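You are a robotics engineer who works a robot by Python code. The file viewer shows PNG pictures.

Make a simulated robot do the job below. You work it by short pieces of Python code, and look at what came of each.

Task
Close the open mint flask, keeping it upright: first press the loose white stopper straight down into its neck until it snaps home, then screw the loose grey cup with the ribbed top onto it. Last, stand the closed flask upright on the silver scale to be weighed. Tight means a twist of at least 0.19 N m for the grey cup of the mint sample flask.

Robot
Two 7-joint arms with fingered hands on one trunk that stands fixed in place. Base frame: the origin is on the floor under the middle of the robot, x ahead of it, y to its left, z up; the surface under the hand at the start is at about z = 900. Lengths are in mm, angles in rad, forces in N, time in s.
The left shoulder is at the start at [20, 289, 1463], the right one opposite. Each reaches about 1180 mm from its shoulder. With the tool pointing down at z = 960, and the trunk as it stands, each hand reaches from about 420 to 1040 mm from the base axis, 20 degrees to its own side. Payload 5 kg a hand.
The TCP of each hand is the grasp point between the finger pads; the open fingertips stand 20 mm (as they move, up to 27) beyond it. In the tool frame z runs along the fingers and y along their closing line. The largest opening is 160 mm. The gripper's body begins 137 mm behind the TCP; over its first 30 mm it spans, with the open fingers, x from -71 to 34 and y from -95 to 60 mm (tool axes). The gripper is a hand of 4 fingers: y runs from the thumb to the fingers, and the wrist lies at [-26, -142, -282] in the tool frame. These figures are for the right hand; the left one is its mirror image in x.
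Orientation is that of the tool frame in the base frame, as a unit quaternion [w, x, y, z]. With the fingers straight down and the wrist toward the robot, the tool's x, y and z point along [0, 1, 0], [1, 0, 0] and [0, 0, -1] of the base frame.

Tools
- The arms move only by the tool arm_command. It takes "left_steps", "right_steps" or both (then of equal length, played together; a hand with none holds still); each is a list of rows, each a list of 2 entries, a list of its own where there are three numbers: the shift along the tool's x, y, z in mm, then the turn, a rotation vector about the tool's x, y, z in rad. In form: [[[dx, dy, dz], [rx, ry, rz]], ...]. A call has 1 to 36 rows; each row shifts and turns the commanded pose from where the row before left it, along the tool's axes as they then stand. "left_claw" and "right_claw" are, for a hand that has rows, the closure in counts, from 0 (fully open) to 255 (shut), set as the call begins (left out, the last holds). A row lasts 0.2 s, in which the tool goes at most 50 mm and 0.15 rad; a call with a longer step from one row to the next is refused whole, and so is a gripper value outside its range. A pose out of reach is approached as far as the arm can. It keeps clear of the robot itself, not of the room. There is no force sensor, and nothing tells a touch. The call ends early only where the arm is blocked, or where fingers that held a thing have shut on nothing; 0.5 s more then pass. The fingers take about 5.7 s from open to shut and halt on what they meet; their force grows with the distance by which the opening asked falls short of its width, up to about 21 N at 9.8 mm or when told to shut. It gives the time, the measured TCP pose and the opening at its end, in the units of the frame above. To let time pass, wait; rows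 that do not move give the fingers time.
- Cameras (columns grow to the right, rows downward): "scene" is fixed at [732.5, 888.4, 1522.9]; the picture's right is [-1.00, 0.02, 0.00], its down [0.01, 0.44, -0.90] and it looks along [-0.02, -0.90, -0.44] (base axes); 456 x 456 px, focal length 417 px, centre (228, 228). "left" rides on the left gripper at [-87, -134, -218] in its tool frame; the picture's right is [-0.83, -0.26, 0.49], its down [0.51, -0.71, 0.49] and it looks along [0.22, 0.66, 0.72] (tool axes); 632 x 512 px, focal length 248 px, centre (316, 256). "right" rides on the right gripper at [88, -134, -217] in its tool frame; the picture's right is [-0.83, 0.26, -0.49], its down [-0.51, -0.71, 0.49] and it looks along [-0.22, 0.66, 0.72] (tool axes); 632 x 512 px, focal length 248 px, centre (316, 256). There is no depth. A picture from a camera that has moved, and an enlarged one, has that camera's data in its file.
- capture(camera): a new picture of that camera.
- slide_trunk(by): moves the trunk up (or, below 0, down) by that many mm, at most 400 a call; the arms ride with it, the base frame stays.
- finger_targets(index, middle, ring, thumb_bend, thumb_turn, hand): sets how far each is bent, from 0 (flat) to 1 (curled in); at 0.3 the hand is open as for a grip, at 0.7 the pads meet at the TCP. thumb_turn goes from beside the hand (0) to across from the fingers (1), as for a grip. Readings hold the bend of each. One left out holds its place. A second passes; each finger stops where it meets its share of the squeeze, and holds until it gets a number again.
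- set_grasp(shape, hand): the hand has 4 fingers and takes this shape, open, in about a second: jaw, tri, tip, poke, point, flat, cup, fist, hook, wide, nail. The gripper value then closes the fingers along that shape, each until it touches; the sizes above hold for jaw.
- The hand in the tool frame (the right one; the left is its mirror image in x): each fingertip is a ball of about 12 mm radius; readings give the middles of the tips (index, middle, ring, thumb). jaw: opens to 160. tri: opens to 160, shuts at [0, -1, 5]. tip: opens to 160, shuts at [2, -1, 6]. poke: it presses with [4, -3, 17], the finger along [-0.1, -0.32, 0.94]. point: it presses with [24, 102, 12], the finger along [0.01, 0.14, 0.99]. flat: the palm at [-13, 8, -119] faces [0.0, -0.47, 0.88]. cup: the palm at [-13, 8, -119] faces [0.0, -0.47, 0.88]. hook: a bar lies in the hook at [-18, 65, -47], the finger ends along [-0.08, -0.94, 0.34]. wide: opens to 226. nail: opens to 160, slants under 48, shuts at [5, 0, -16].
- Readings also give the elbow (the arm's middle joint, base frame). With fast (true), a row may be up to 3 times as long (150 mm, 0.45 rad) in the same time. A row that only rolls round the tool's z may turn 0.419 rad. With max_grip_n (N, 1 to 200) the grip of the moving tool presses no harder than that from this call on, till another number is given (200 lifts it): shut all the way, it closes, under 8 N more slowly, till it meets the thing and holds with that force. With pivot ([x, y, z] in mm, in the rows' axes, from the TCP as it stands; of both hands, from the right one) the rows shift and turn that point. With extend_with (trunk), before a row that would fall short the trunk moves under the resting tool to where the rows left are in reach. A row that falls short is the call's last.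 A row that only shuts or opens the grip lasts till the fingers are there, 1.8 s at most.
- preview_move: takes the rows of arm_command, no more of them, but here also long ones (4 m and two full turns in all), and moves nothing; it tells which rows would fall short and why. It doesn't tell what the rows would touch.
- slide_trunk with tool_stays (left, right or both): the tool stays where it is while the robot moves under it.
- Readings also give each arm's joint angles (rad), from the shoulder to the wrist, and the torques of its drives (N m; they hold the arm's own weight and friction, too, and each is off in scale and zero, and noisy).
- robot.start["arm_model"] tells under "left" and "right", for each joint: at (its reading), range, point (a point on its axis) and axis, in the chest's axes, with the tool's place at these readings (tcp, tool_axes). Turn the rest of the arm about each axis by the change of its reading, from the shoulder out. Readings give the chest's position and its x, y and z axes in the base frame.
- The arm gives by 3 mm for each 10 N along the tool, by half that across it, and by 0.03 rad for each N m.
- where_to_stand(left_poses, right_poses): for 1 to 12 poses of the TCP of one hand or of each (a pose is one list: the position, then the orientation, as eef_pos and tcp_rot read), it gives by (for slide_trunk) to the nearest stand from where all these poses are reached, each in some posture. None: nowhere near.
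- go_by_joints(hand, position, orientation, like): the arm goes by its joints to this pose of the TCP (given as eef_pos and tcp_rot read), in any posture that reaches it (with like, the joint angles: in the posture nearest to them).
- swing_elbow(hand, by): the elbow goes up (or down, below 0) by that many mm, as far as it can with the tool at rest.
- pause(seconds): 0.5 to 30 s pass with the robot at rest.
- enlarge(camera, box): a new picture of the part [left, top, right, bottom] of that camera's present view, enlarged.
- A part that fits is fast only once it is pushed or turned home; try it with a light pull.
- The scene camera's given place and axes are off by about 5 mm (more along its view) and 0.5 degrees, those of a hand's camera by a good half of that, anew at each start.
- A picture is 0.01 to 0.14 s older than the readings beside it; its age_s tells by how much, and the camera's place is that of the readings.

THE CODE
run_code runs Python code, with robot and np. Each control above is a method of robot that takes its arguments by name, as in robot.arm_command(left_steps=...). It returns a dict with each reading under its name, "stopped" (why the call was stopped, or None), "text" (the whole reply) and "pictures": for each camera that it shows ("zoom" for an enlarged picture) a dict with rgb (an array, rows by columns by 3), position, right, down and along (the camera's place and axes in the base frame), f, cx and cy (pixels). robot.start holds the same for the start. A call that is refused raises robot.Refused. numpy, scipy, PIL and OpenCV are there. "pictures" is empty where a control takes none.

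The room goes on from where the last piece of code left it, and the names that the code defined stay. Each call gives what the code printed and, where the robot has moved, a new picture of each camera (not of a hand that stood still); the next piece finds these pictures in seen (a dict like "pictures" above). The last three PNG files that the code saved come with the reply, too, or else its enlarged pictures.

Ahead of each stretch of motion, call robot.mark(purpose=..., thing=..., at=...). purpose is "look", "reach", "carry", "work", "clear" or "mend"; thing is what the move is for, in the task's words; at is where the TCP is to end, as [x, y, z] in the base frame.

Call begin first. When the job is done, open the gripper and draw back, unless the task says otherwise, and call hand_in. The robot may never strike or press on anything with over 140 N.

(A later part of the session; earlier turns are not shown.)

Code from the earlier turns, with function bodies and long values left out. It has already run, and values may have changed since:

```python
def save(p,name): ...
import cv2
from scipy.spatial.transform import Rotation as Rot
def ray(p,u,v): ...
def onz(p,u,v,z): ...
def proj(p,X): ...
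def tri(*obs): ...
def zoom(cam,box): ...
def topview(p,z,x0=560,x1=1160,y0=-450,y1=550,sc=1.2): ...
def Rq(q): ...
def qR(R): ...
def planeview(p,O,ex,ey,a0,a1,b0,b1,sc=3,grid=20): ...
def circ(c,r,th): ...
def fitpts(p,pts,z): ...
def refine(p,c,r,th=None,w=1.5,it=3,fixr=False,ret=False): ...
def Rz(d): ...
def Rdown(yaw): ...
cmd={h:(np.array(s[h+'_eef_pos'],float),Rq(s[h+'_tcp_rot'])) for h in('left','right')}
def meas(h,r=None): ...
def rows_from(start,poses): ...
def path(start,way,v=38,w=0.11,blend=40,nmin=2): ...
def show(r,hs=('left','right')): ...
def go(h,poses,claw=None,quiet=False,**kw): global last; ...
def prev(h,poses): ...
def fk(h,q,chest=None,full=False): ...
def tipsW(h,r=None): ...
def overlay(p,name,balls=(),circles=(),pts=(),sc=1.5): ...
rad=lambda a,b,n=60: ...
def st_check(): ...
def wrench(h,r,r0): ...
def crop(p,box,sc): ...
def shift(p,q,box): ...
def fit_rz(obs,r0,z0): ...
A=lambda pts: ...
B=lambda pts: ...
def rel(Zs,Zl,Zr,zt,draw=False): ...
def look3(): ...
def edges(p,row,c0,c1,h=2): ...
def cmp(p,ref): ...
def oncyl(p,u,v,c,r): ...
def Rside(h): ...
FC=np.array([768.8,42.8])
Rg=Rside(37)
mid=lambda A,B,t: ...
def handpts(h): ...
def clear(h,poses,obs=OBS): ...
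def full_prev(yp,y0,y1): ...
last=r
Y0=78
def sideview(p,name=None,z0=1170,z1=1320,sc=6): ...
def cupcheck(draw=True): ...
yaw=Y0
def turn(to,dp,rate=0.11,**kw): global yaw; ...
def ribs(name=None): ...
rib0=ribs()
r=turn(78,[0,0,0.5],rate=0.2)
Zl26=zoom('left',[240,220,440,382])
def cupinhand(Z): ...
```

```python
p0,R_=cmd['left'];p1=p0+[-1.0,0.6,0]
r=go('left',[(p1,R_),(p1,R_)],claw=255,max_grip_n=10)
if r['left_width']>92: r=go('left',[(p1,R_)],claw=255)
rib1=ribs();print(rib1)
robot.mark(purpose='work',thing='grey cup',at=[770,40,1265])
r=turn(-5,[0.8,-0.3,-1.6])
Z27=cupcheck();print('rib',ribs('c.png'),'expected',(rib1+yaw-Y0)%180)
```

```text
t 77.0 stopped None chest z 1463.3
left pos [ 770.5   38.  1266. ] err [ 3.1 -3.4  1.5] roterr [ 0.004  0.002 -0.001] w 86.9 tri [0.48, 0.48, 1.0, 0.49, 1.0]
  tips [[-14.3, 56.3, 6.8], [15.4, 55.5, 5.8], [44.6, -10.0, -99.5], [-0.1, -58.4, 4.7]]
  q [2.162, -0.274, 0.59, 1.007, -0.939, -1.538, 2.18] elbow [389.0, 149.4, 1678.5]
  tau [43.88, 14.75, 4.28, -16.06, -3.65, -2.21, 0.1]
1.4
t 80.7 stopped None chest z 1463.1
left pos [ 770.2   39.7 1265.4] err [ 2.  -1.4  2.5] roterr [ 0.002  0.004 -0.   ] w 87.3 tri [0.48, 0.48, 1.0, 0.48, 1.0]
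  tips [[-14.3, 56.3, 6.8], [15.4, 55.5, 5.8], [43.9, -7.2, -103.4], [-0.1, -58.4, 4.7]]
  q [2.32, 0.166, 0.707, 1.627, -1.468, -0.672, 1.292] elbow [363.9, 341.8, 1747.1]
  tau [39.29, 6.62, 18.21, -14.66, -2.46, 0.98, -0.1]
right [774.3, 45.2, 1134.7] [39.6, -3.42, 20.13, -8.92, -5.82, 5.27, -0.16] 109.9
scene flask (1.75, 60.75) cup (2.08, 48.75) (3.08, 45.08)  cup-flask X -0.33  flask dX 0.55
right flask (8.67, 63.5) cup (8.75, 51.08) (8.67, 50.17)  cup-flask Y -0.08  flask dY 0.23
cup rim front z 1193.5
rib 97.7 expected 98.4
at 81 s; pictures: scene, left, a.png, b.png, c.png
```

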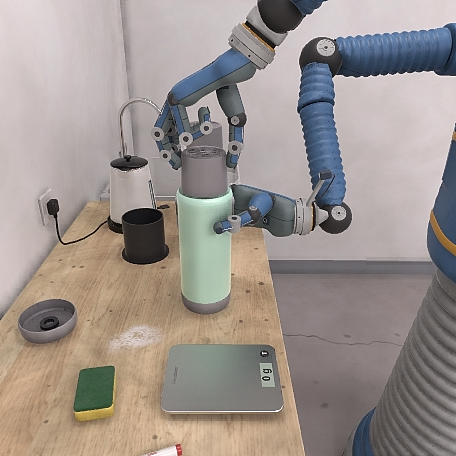

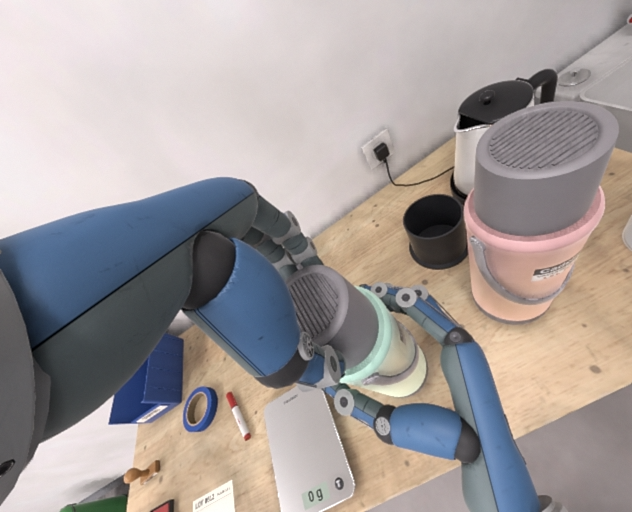

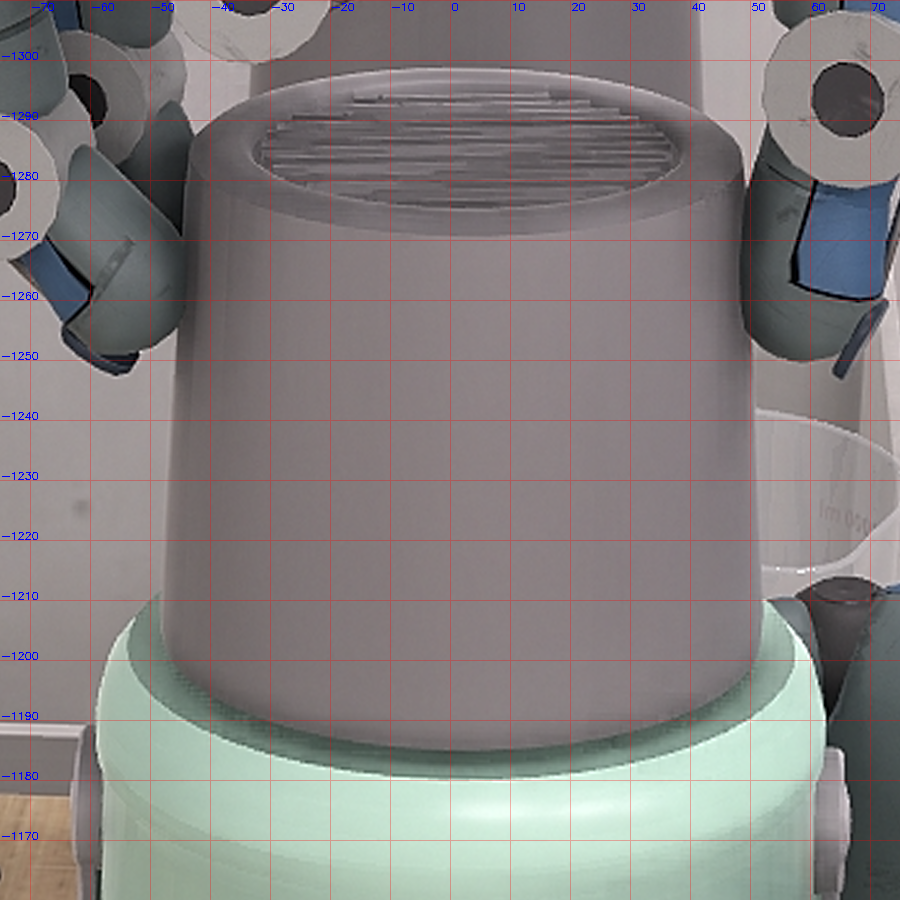

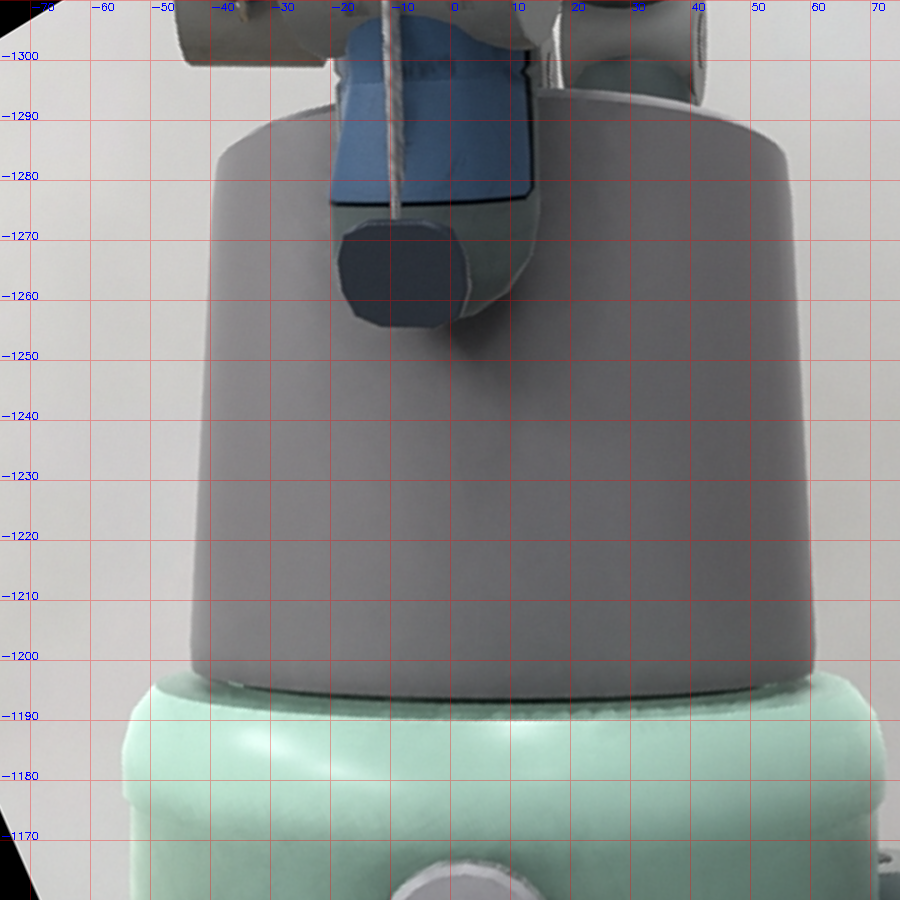

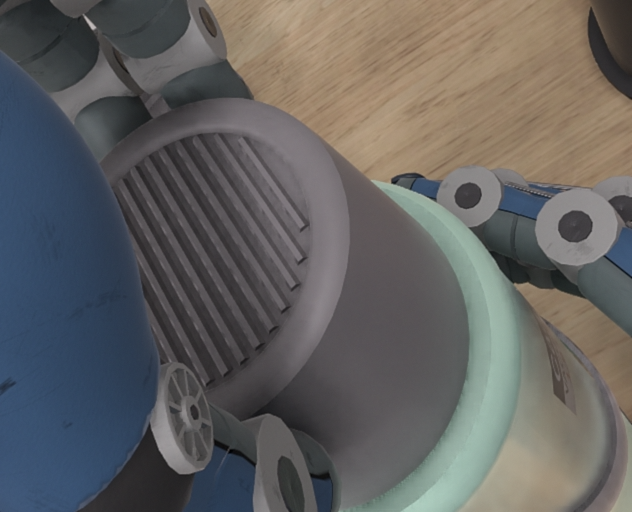

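```python
Zp0=zoom('right',[260,260,366,346])
def flaskrot():
    Z=zoom('right',[260,260,366,346])
    a=cv2.cvtColor(np.asarray(Zp0['rgb']).astype(np.uint8),cv2.COLOR_RGB2GRAY);b=cv2.cvtColor(np.asarray(Z['rgb']).astype(np.uint8),cv2.COLOR_RGB2GRAY)
    u,v=int((308-260)*5.96),int((300-260)*5.96)
    c=cv2.matchTemplate(b,a[v-85:v+85,u-85:u+85],cv2.TM_CCOEFF_NORMED);_,mx,_,l=cv2.minMaxLoc(c)
    def az(u,v):
        o,d=ray(Zp0,u,v);t=(706-o[0])/d[0];return (o+t*d)[1]
    return round(-np.degrees((az(l[0]+85,l[1]+85)-az(u,v))/64),2),round(mx,2)
r=turn(-45,[0,0,-0.4],rate=0.08)
Z28=cupcheck();print('rib',ribs('c.png'),'expected',(rib1+yaw-Y0)%180,'flask rot',flaskrot())
```

```text
t 83.4 stopped None chest z 1463.0
left pos [ 769.7   41.4 1264.3] err [1.5 0.3 1.8] roterr [-0.001  0.002  0.   ] w 87.3 tri [0.48, 0.48, 1.0, 0.48, 1.0]
  tips [[-14.3, 56.3, 6.8], [15.4, 55.5, 5.8], [43.9, -7.2, -103.4], [-0.1, -58.4, 4.7]]
  q [2.072, 0.435, 1.016, 1.511, -1.187, -0.658, 0.157] elbow [397.8, 450.9, 1647.3]
  tau [41.77, -0.47, 28.99, -10.38, -0.27, 2.69, -0.12]
right [774.2, 46.6, 1135.1] [39.63, -2.7, 19.42, -10.27, -5.39, 5.75, -0.14] 109.8
scene flask (2.08, 60.92) cup (3.0, 49.0) (4.5, 49.17)  cup-flask X -0.92  flask dX 0.22
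right flask (8.67, 63.5) cup (8.58, 51.08) (8.58, 50.08)  cup-flask Y 0.09  flask dY 0.23
cup rim front z 1193.33
rib 57.8 expected 58.400000000000006 flask rot (np.float64(-0.06), 0.97)
at 83 s; pictures: scene, left, a.png, b.png, c.png
```

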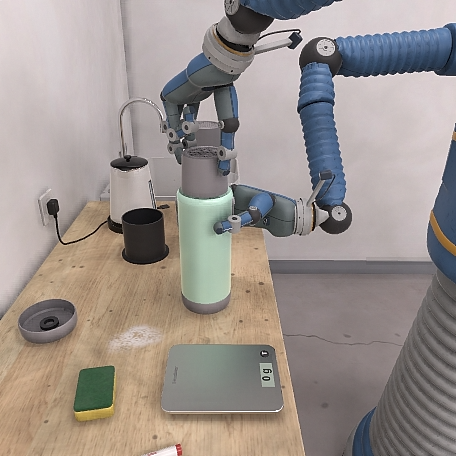

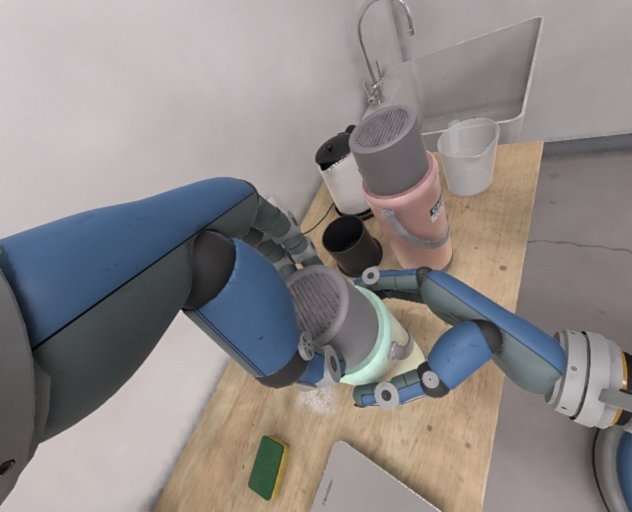

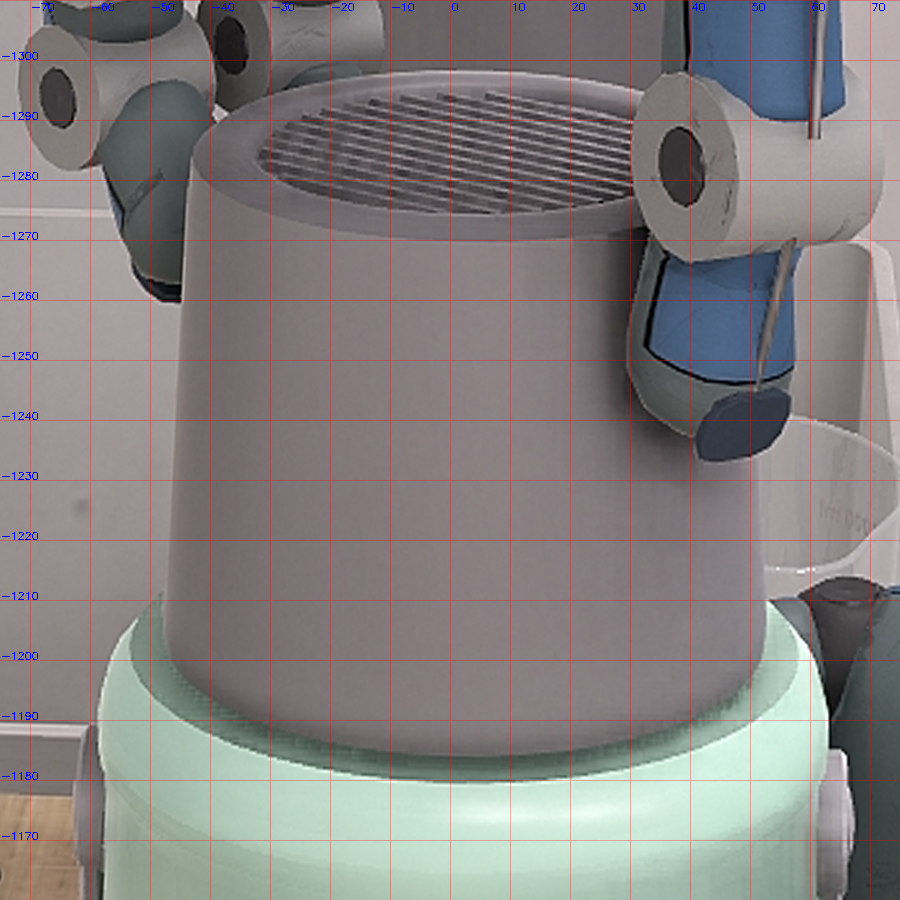

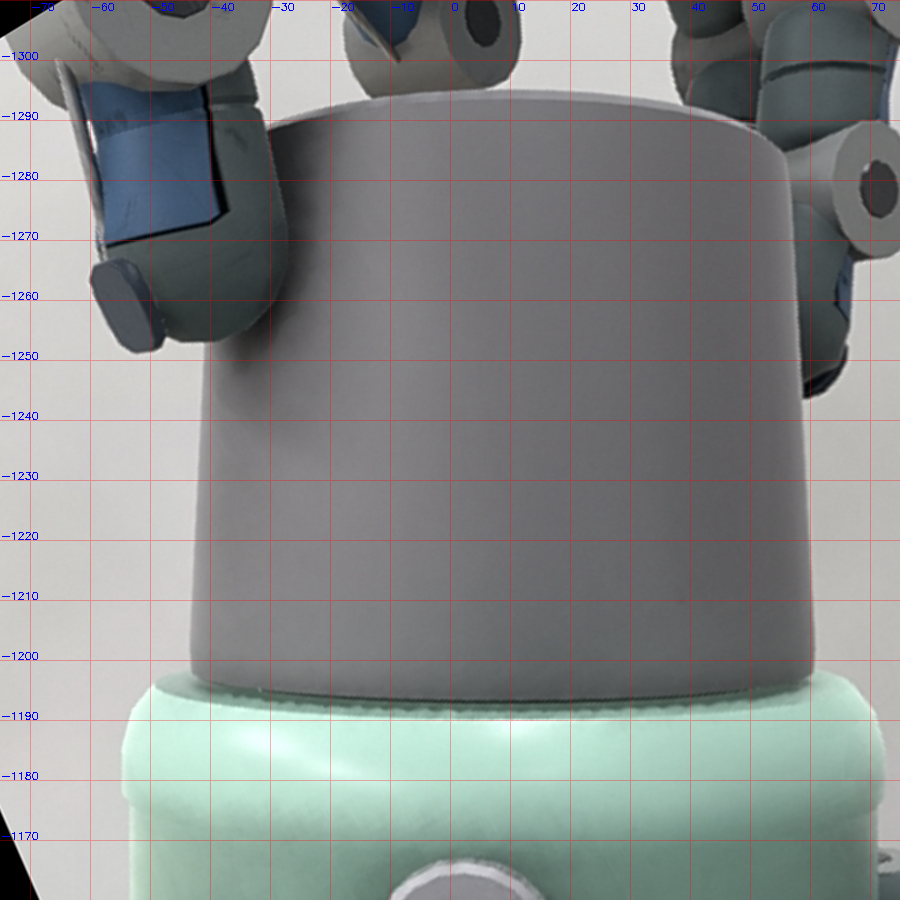

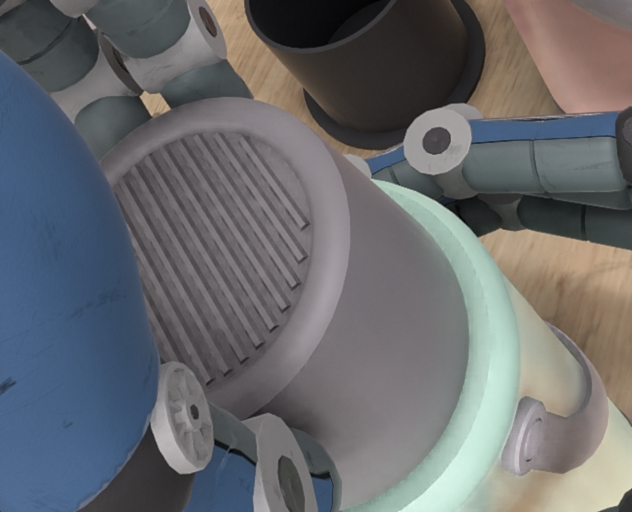

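```python
r=turn(-80,[-0.3,0,-0.4],rate=0.08)
Z29=cupcheck();print('rib',ribs('c.png'),'expected',(rib1+yaw-Y0)%180,'flask rot',flaskrot())
```

```text
t 86.8 stopped None chest z 1462.0
left pos [ 771.2   39.  1265.9] err [ 3.3 -2.1  3.8] roterr [-0.002  0.004  0.004] w 87.1 tri [0.48, 0.48, 1.0, 0.48, 1.0]
  tips [[-16.0, 56.0, 7.3], [15.3, 55.8, 7.2], [43.9, -7.2, -103.4], [-0.1, -58.4, 4.7]]
  q [1.81, 0.417, 1.36, 1.19, -0.899, -1.044, -0.768] elbow [431.9, 439.9, 1556.1]
  tau [46.98, -0.22, 32.92, -4.26, 2.88, 2.23, -0.07]
right [775.0, 45.7, 1135.0] [40.95, -3.26, 19.99, -10.86, -5.96, 5.42, 0.04] 111.2
scene flask (1.83, 60.83) cup (2.08, 48.58) (2.33, 47.33)  cup-flask X -0.25  flask dX 0.47
right flask (9.08, 63.42) cup (9.25, 50.92) (9.33, 50.0)  cup-flask Y -0.17  flask dY -0.18
cup rim front z 1193.67
rib 23.2 expected 23.400000000000006 flask rot (np.float64(0.24), 0.98)
at 87 s; pictures: scene, left, a.png, b.png, c.png
```

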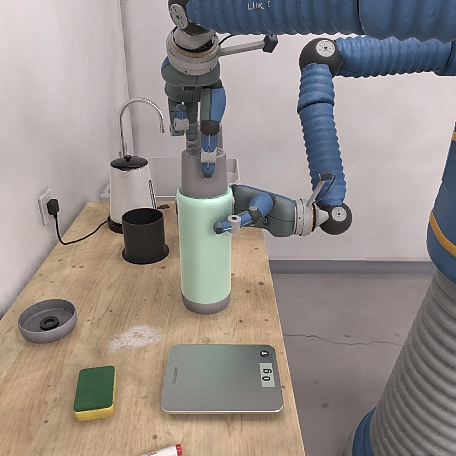

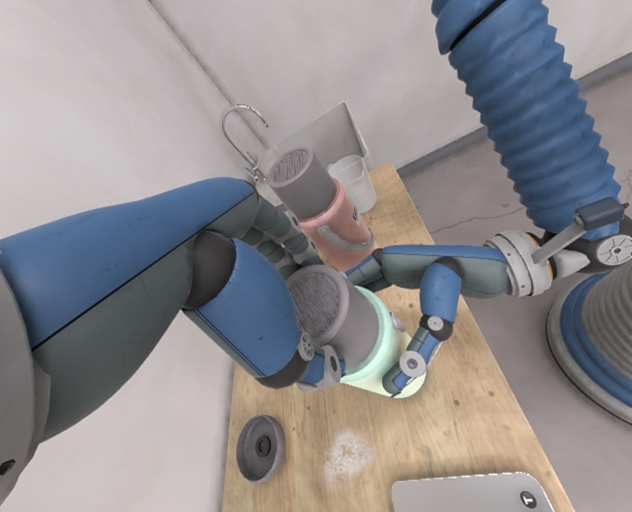

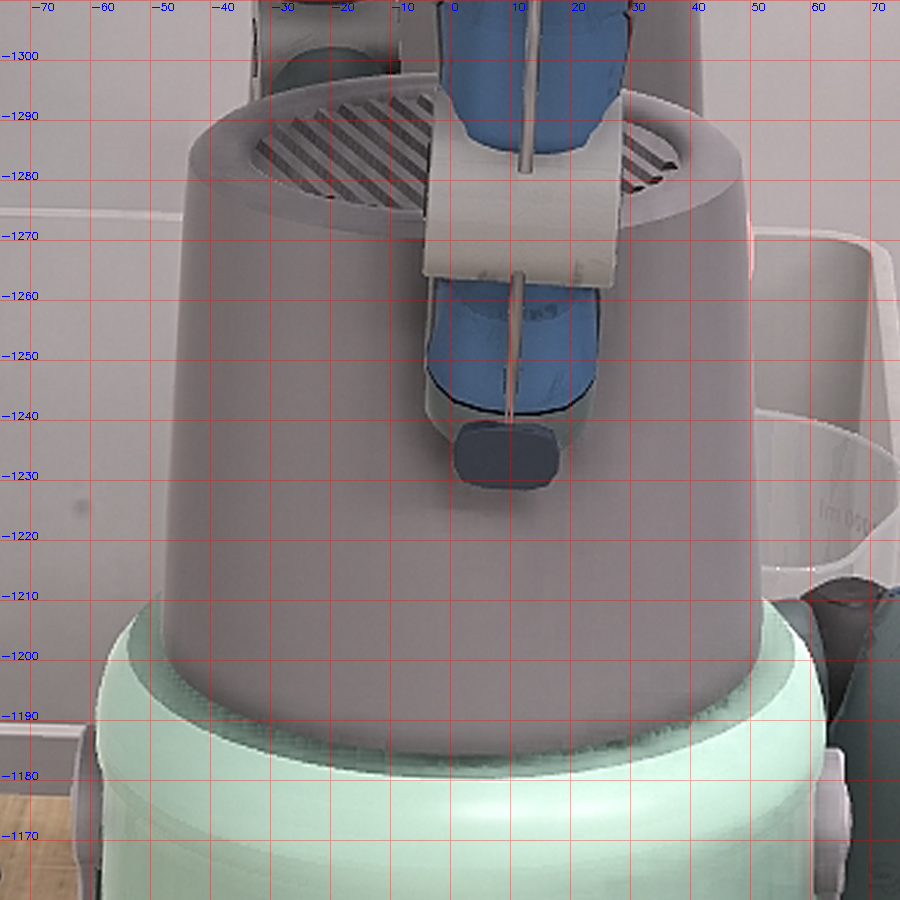

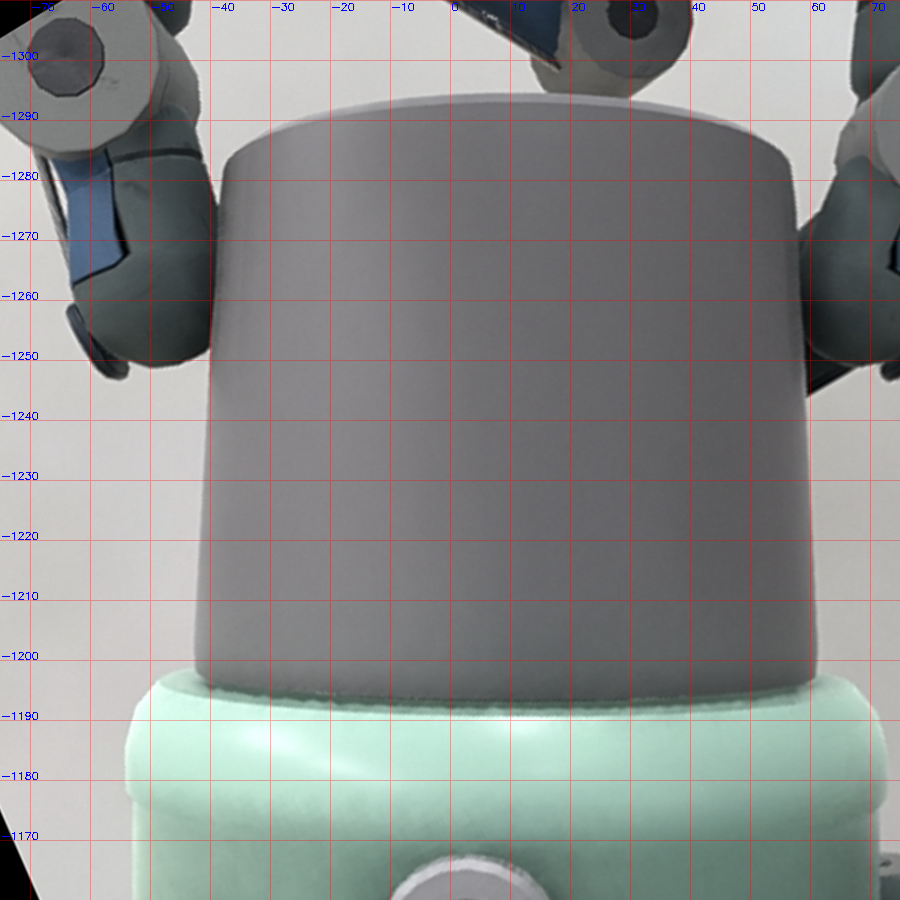

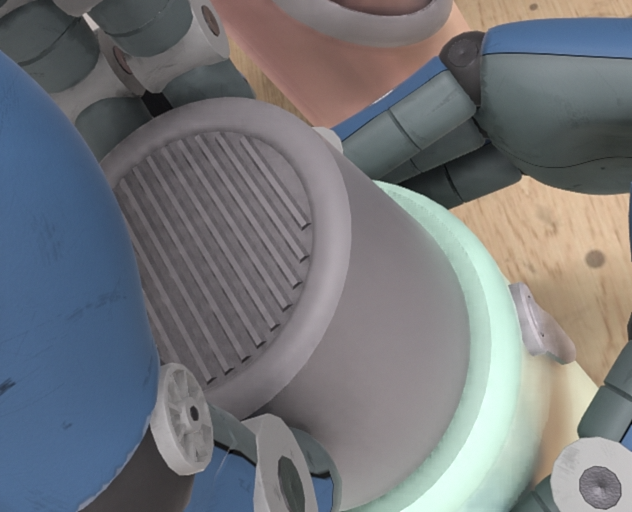

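```python
r=turn(-110,[-0.3,0,-0.2],rate=0.07)
Z30=cupcheck();print('rib',ribs('c.png'),'expected',(rib1+yaw-Y0)%180,'flask rot',flaskrot())
```

```text
t 89.1 stopped None chest z 1462.0
left pos [ 770.1   39.9 1265.7] err [ 2.5 -1.2  3.8] roterr [-0.001  0.006  0.014] w 85.4 tri [0.48, 0.48, 1.0, 0.49, 0.99]
  tips [[-14.3, 54.7, 7.8], [16.0, 54.5, 6.6], [43.9, -7.2, -103.4], [-2.9, -57.7, 5.6]]
  q [1.73, 0.213, 1.45, 0.764, -0.77, -1.484, -1.372] elbow [458.1, 351.4, 1529.5]
  tau [49.1, -2.35, 25.1, -2.79, 4.3, 0.59, -0.48]
right [775.6, 43.6, 1135.3] [40.62, -3.62, 19.66, -9.1, -6.25, 5.05, -0.15] 111.7
scene flask (1.08, 60.75) cup (1.5, 48.5) (2.5, 48.0)  cup-flask X -0.42  flask dX 1.22
right flask (9.25, 63.42) cup (9.5, 50.83) (9.58, 49.92)  cup-flask Y -0.25  flask dY -0.35
cup rim front z 1193.33
rib 4.9 expected 173.4 flask rot (np.float64(0.14), 0.98)
at 89 s; pictures: scene, left, a.png, b.png, c.png
```

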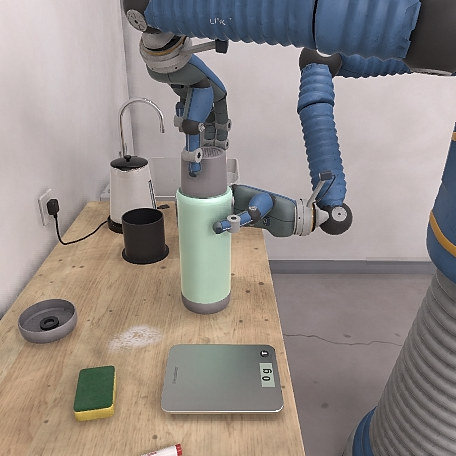

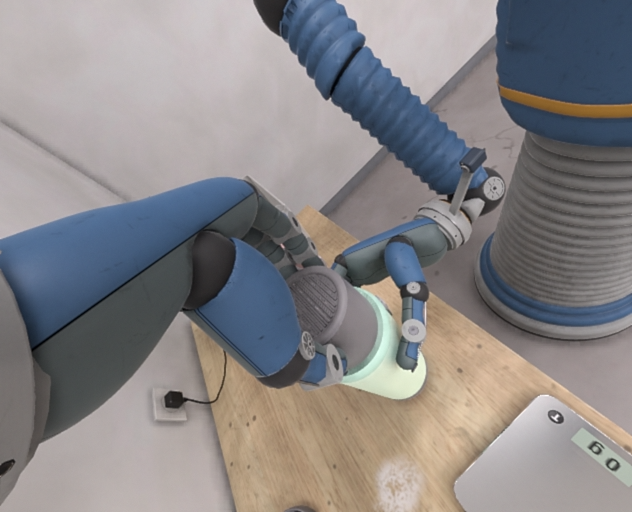

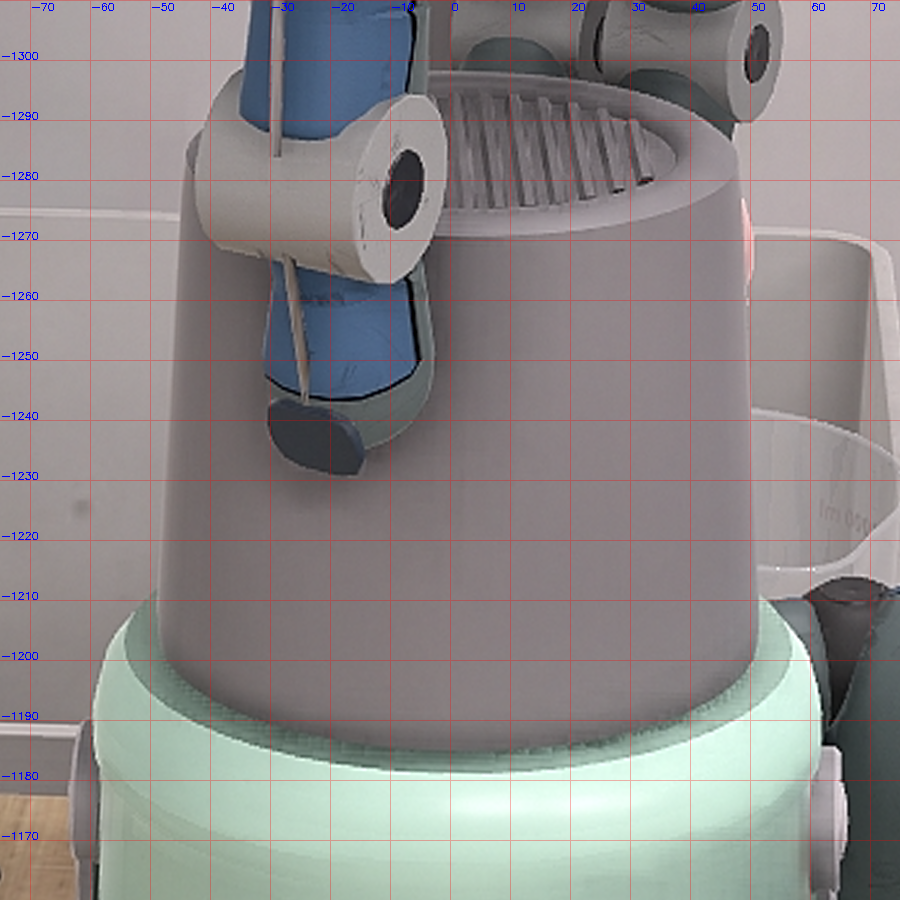

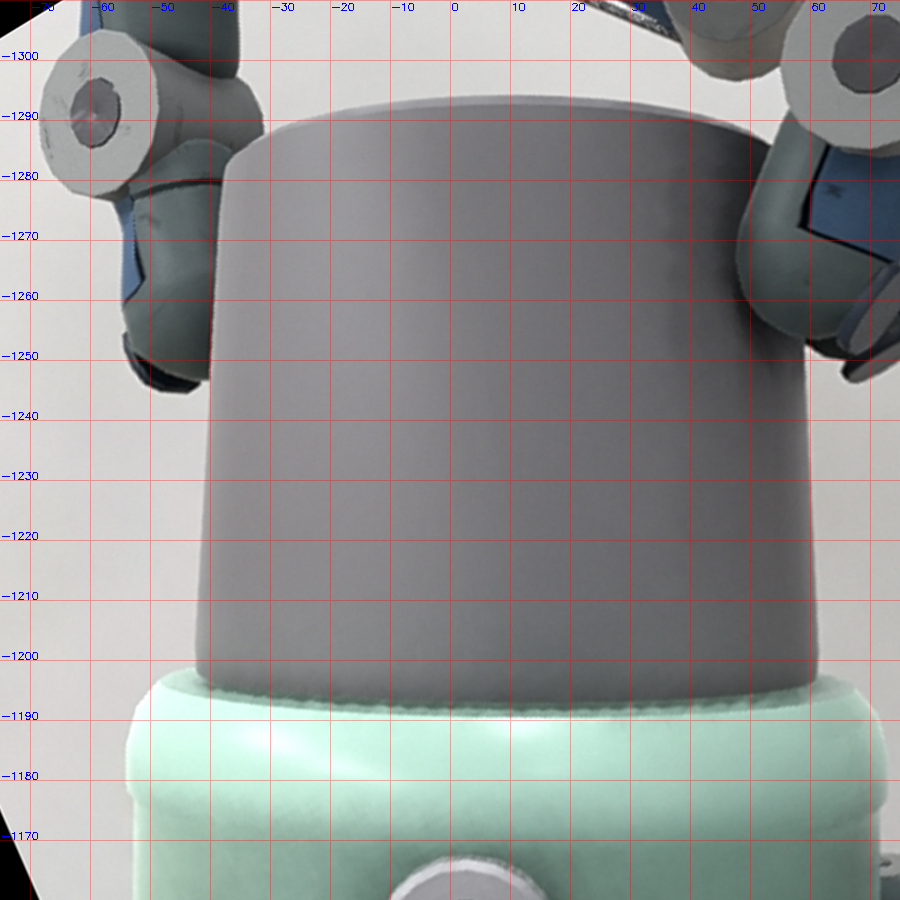

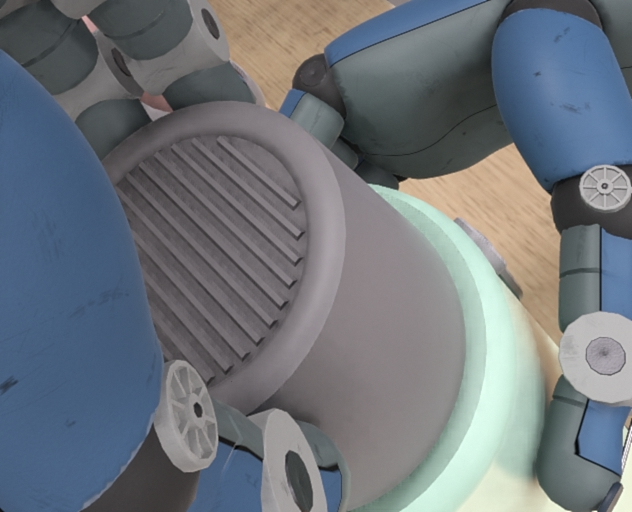

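```python
r_tight=last
PARK=np.array([600,450,1400.])
robot.mark(purpose='clear',thing='grey cup',at=PARK.tolist())
r=go('left',[cmd['left']],claw=80,quiet=True)
print('rib after release',ribs())
p0=cmd['left'][0]
pa=path(cmd['left'],[(p0+[0,0,65],Rdown(-98)),([715,170,1375],Rdown(-70)),(PARK,Rdown(-25))],blend=30,v=36,w=0.125)
rp=prev('left',pa)
if 'every row' in rp['text']:
    r=go('left',pa,claw=40)
    Zs31=zoom('scene',[140,130,330,320]);Zl31=robot.capture(camera='left')['pictures']['left']
    show(r,('right',))
```

```text
rib after release 5.6
17 every row is in reach
left fingertips at the last pose, as now bent (base frame): [[656.0, 405.0, 1397.0], [670.0, 433.0, 1397.0], [612.0, 493.0, 1491.0], [540.0, 477.0, 1399.0]]
t 94.8 stopped None chest z 1462.4
left pos [ 602.1  446.9 1405.4] err [ 2.1 -3.1  5.4] roterr [ 0.003  0.002 -0.001] w 135.7 tri [0.36, 0.36, 0.95, 0.36, 0.98]
  tips [[-16.3, 79.3, 7.3], [14.6, 79.0, 6.4], [44.3, -11.7, -86.9], [0.0, -81.0, 4.8]]
  q [2.395, 1.312, 1.157, 1.892, -1.354, -1.232, 0.147] elbow [130.6, 711.9, 1560.8]
  tau [26.05, -26.48, 31.85, -6.03, -0.33, 3.03, 0.15]
t 94.8 stopped None chest z 1462.4
right pos [ 774.7   45.9 1135.9] err [-0.489 -1.715  0.9  ] roterr [ 0.002 -0.002 -0.   ] w 110.4 jaw [0.42, 0.42, 0.42, 0.43, 0.99]
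  tips [[10.1, 67.6, 7.3], [-20.1, 69.4, 6.0], [-49.2, 70.5, 0.0], [-1.3, -68.1, 5.1]]
  q [1.581, -0.007, 0.651, 1.688, 0.005, 1.691, 0.927] elbow [465.7, -267.1, 1444.2]
  tau [40.07, -2.72, 18.12, -9.8, -4.56, 5.47, -0.12]
at 95 s; pictures: scene, left, 201_zoom.png, 202_zoom.png, 205_zoom.png
```

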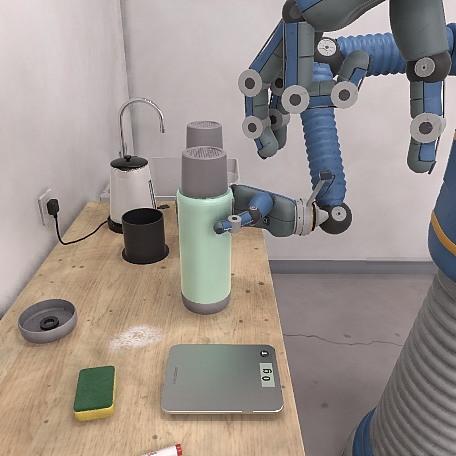

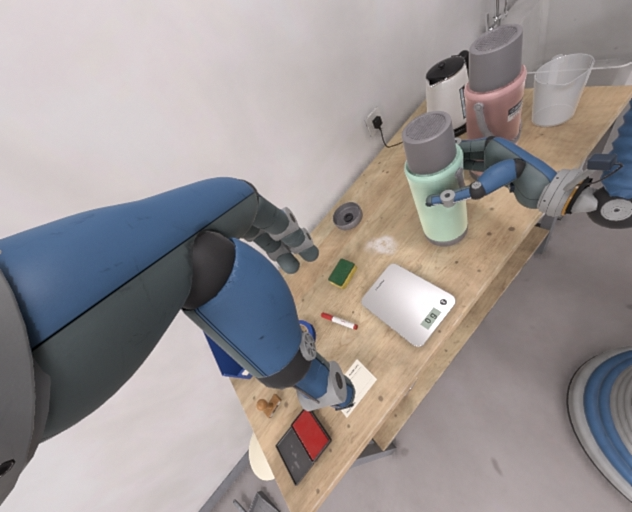

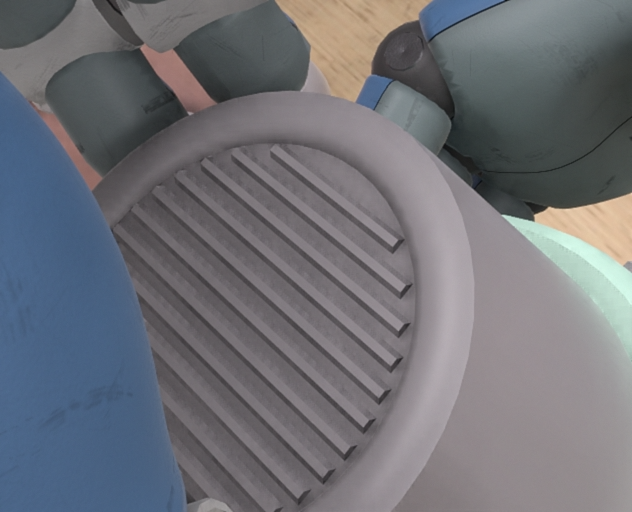

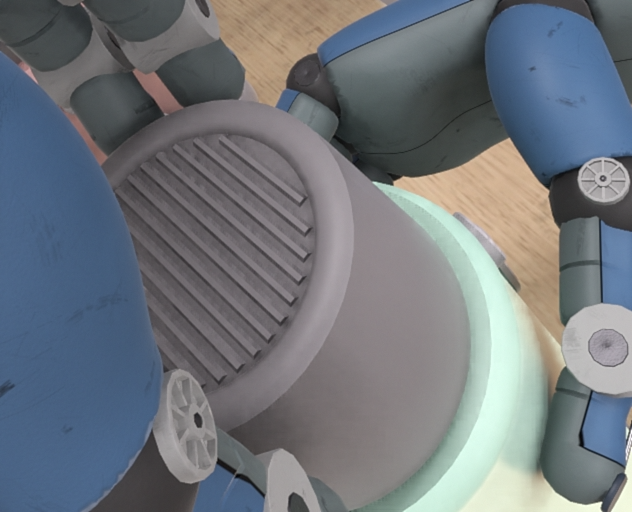

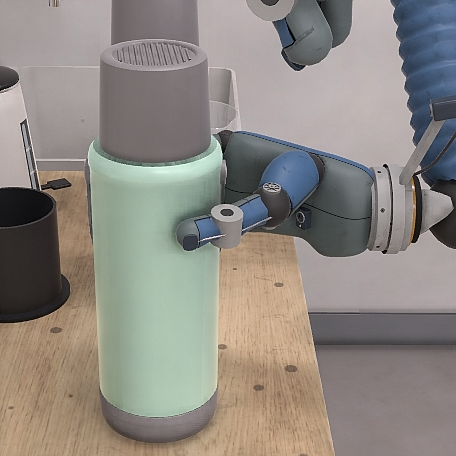

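```python
SC=np.array([741,297.]);Rp=Rside(58)
TP=np.r_[SC,1150]+Rp[:,2]*7
robot.mark(purpose='carry',thing='closed mint flask',at=TP.tolist())
r_tab=last
p0=cmd['right'][0]
r=go('right',[(p0+d,Rg) for d in([0,0,3],[0,0,9],[0,0,18],[0,1,28],[0,4,36],[-1,9,42])],claw=255,max_grip_n=200)
print(wrench('right',r,r_tab),flaskrot())
Zs32=zoom('scene',[130,115,330,315])
def flaskpose(Z,zs=(1000,1030,1060,1090)):
    e,sil=sideview(Z,'a.png',880,1350,sc=3);print(e,[(z,sil(z,60,0,9)) for z in zs])
flaskpose(Zs31,(960,990,1020,1050));flaskpose(Zs32)
```

```text
t 97.0 stopped None chest z 1464.0
right pos [ 774.2   53.9 1175.6] err [ 0.011 -2.715 -1.4  ] roterr [ 0.001 -0.004  0.002] w 109.6 jaw [0.42, 0.42, 0.42, 0.43, 0.99]
  tips [[10.4, 67.8, 5.9], [-20.1, 69.4, 6.0], [-48.8, 68.8, 1.4], [-0.5, -68.9, 4.5]]
  q [1.651, -0.002, 0.684, 1.749, 0.047, 1.695, 0.897] elbow [466.0, -264.9, 1475.1]
  tau [45.3, 0.74, 22.78, -14.87, -7.16, 7.58, 0.31]
(array([ 6.157,  2.626, 10.373]), array([ 5.23,  3.46,  4.66, -5.07, -2.6 ,  2.11,  0.43])) (np.float64(0.36), 0.93)
[-0.999 -0.043  0.   ] [(960, (-0.33, 59.67)), (990, (-0.17, 59.5)), (1020, (0.17, 59.5)), (1050, (0.5, 59.5))]
[-0.999 -0.043  0.   ] [(1000, (-3.67, 60.33)), (1030, (-2.83, 60.17)), (1060, (-1.83, 60.17)), (1090, (-1.0, 60.33))]
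at 97 s; pictures: scene, right, a.png
```

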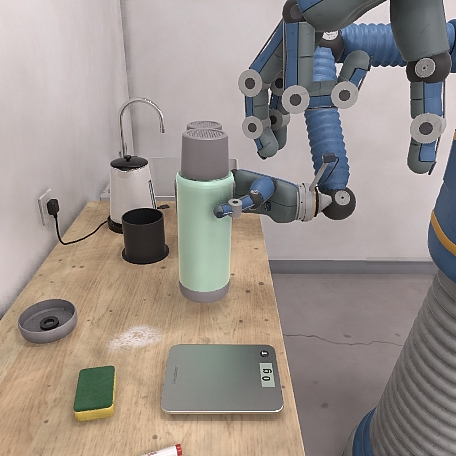

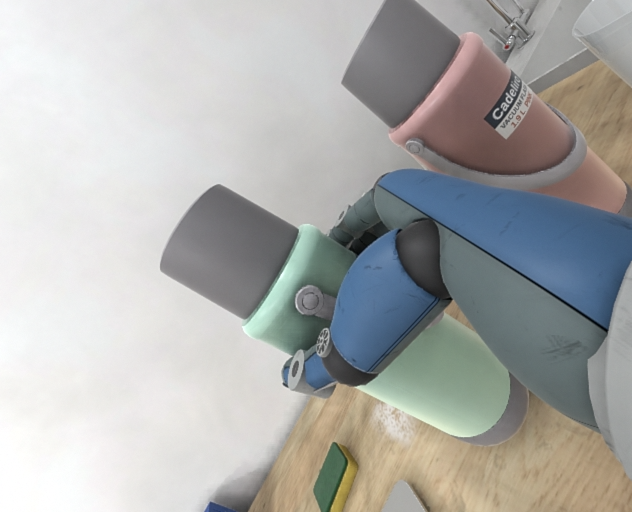

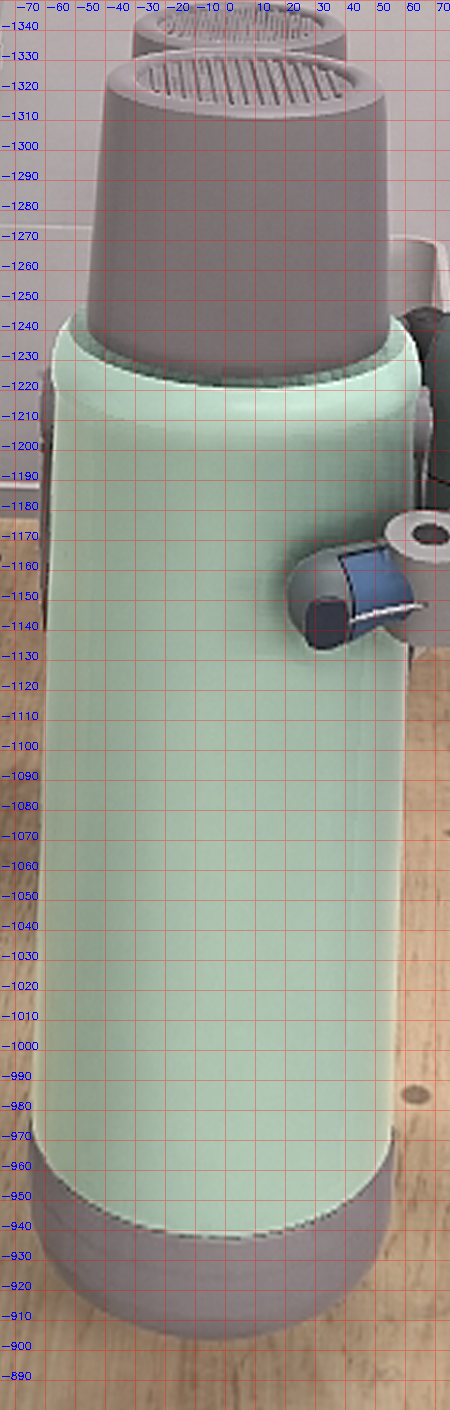

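```python
pa=path(cmd['right'],[(np.r_[TP[:2],1180],Rp),(np.r_[TP[:2],1162],Rp)],blend=18,v=24,w=0.08)
rp=prev('right',pa+[(TP,Rp),(TP-Rp[:,2]*130+[0,0,20],Rp)])
r=go('right',pa)
Zs33=zoom('scene',[100,170,356,426]);Zl33=zoom('left',[320,130,580,340])
print(flaskrot())
```

```text
16 every row is in reach
right fingertips at the last pose, as now bent (base frame): [[735.0, 160.0, 1180.0], [736.0, 159.0, 1150.0], [734.0, 155.0, 1121.0], [618.0, 231.0, 1170.0]]
t 101.7 stopped None chest z 1462.5
right pos [ 742.9  300.5 1162.8] err [-1.809 -2.436  0.8  ] roterr [-0.002  0.001 -0.007] w 109.6 jaw [0.42, 0.42, 0.42, 0.43, 0.99]
  tips [[10.4, 67.8, 5.9], [-20.1, 69.4, 6.0], [-49.1, 70.6, 1.1], [-0.5, -68.9, 4.5]]
  q [1.543, -0.22, 0.791, 1.443, -0.127, 1.368, 0.796] elbow [450.3, -169.4, 1424.1]
  tau [44.68, -2.57, 25.7, -15.27, -7.59, 6.58, 0.47]
(np.float64(0.47), 0.94)
at 102 s; pictures: scene, right, 214_zoom.png, 215_zoom.png, 216_zoom.png
```

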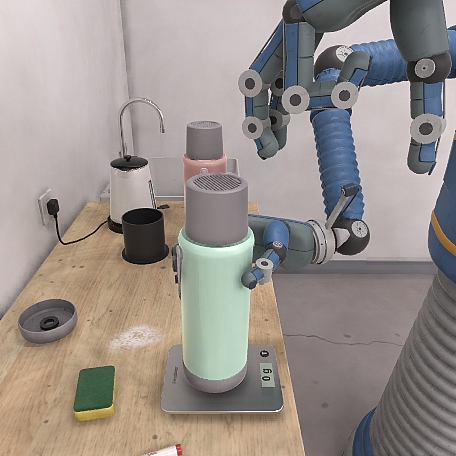

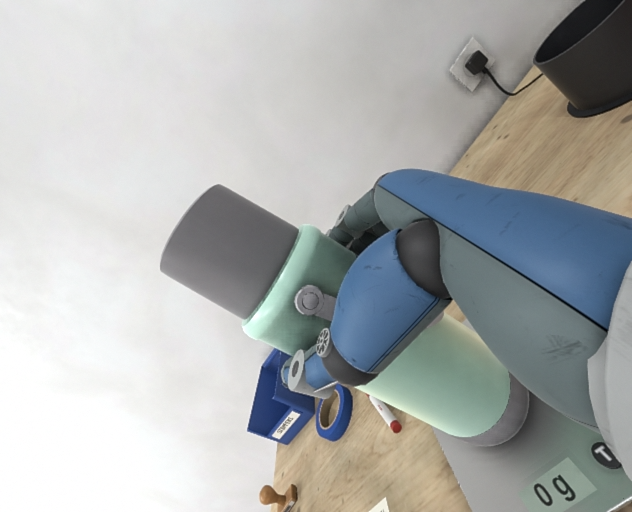

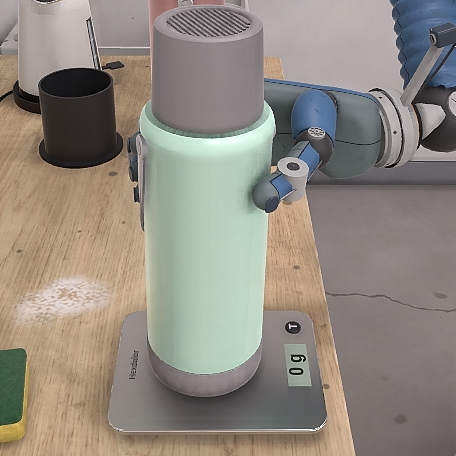

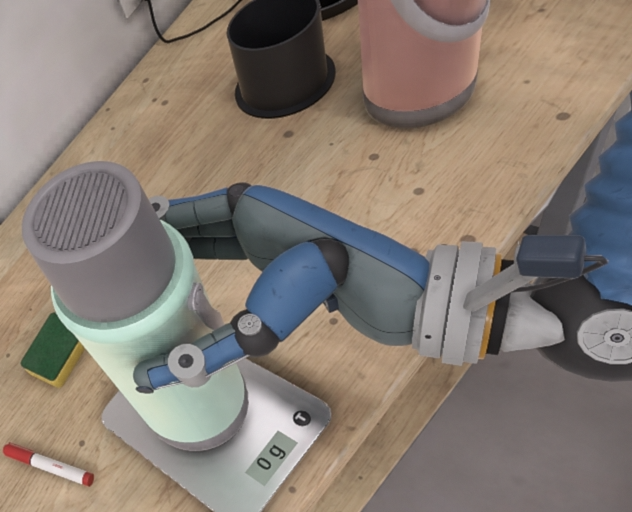

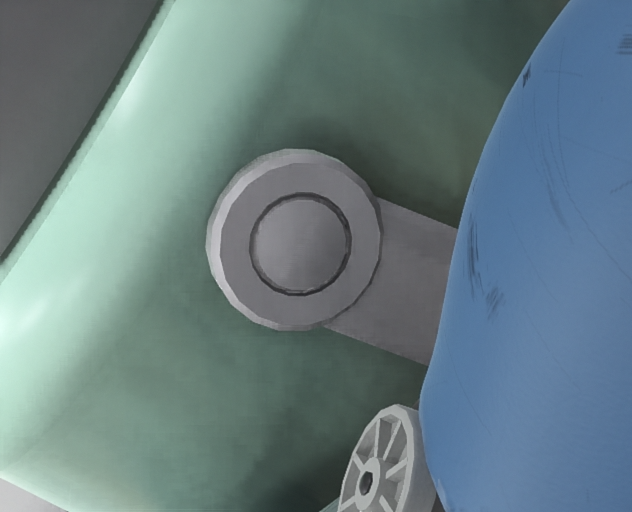

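```python
def tilt(Z,c,zs,r=60):
    global FC
    k=FC;FC=np.array(c);e,sil=sideview(Z,None,880,1350,sc=4);FC=k
    return e,[(z,sil(z,r_,0,8)) for z,r_ in zs]
print(tilt(Zs33,[741,295],[(980,60),(1020,60),(1060,60),(1240,49),(1280,47)]))
print(tilt(Zl33,[741,295],[(980,60),(1020,60),(1050,60),(1250,49),(1280,47)]))
Rl=Rot.from_rotvec([-0.006,0.015,0]).as_matrix()@Rp
p0=cmd['right'][0];r_air=last
pa=[(p0+[0,0,-d],mid(Rp,Rl,t)) for d,t in((2,0.2),(5.5,0.55),(9,0.85),(11.5,1),(13,1),(14,1))]
r=go('right',pa);print(wrench('right',r,r_air))
Zs34=zoom('scene',[150,305,300,455]);Zl34=zoom('left',[340,230,480,343])
```

```text
(array([-1.   , -0.014,  0.   ]), [(980, (-4.0, 60.0)), (1020, (-3.25, 59.75)), (1060, (-2.62, 60.12)), (1240, (2.25, 49.5)), (1280, (2.62, 47.88))])
(array([-0.398, -0.918,  0.   ]), [(980, (-2.5, 60.5)), (1020, (2.62, 65.12)), (1050, (-1.12, 61.12)), (1250, (0.75, 50.75)), (1280, (5.0, 44.75))])
t 103.0 stopped None chest z 1462.4
right pos [ 743.4  301.4 1152.6] err [-1.309 -1.536  4.6  ] roterr [ 0.001 -0.008 -0.004] w 109.6 jaw [0.42, 0.42, 0.42, 0.43, 0.99]
  tips [[11.1, 68.6, 6.5], [-18.8, 69.1, 6.0], [-49.1, 70.6, 1.1], [0.5, -69.1, 4.9]]
  q [1.529, -0.225, 0.784, 1.426, -0.127, 1.356, 0.794] elbow [449.2, -170.2, 1421.7]
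  tau [36.13, -4.02, 19.34, -12.46, -4.29, 4.08, 0.09]
(array([  0.066,  -2.219, -13.041]), array([-8.55, -1.45, -6.36,  2.81,  3.3 , -2.5 , -0.38]))
at 103 s; pictures: scene, right, 219_zoom.png, 220_zoom.png
```

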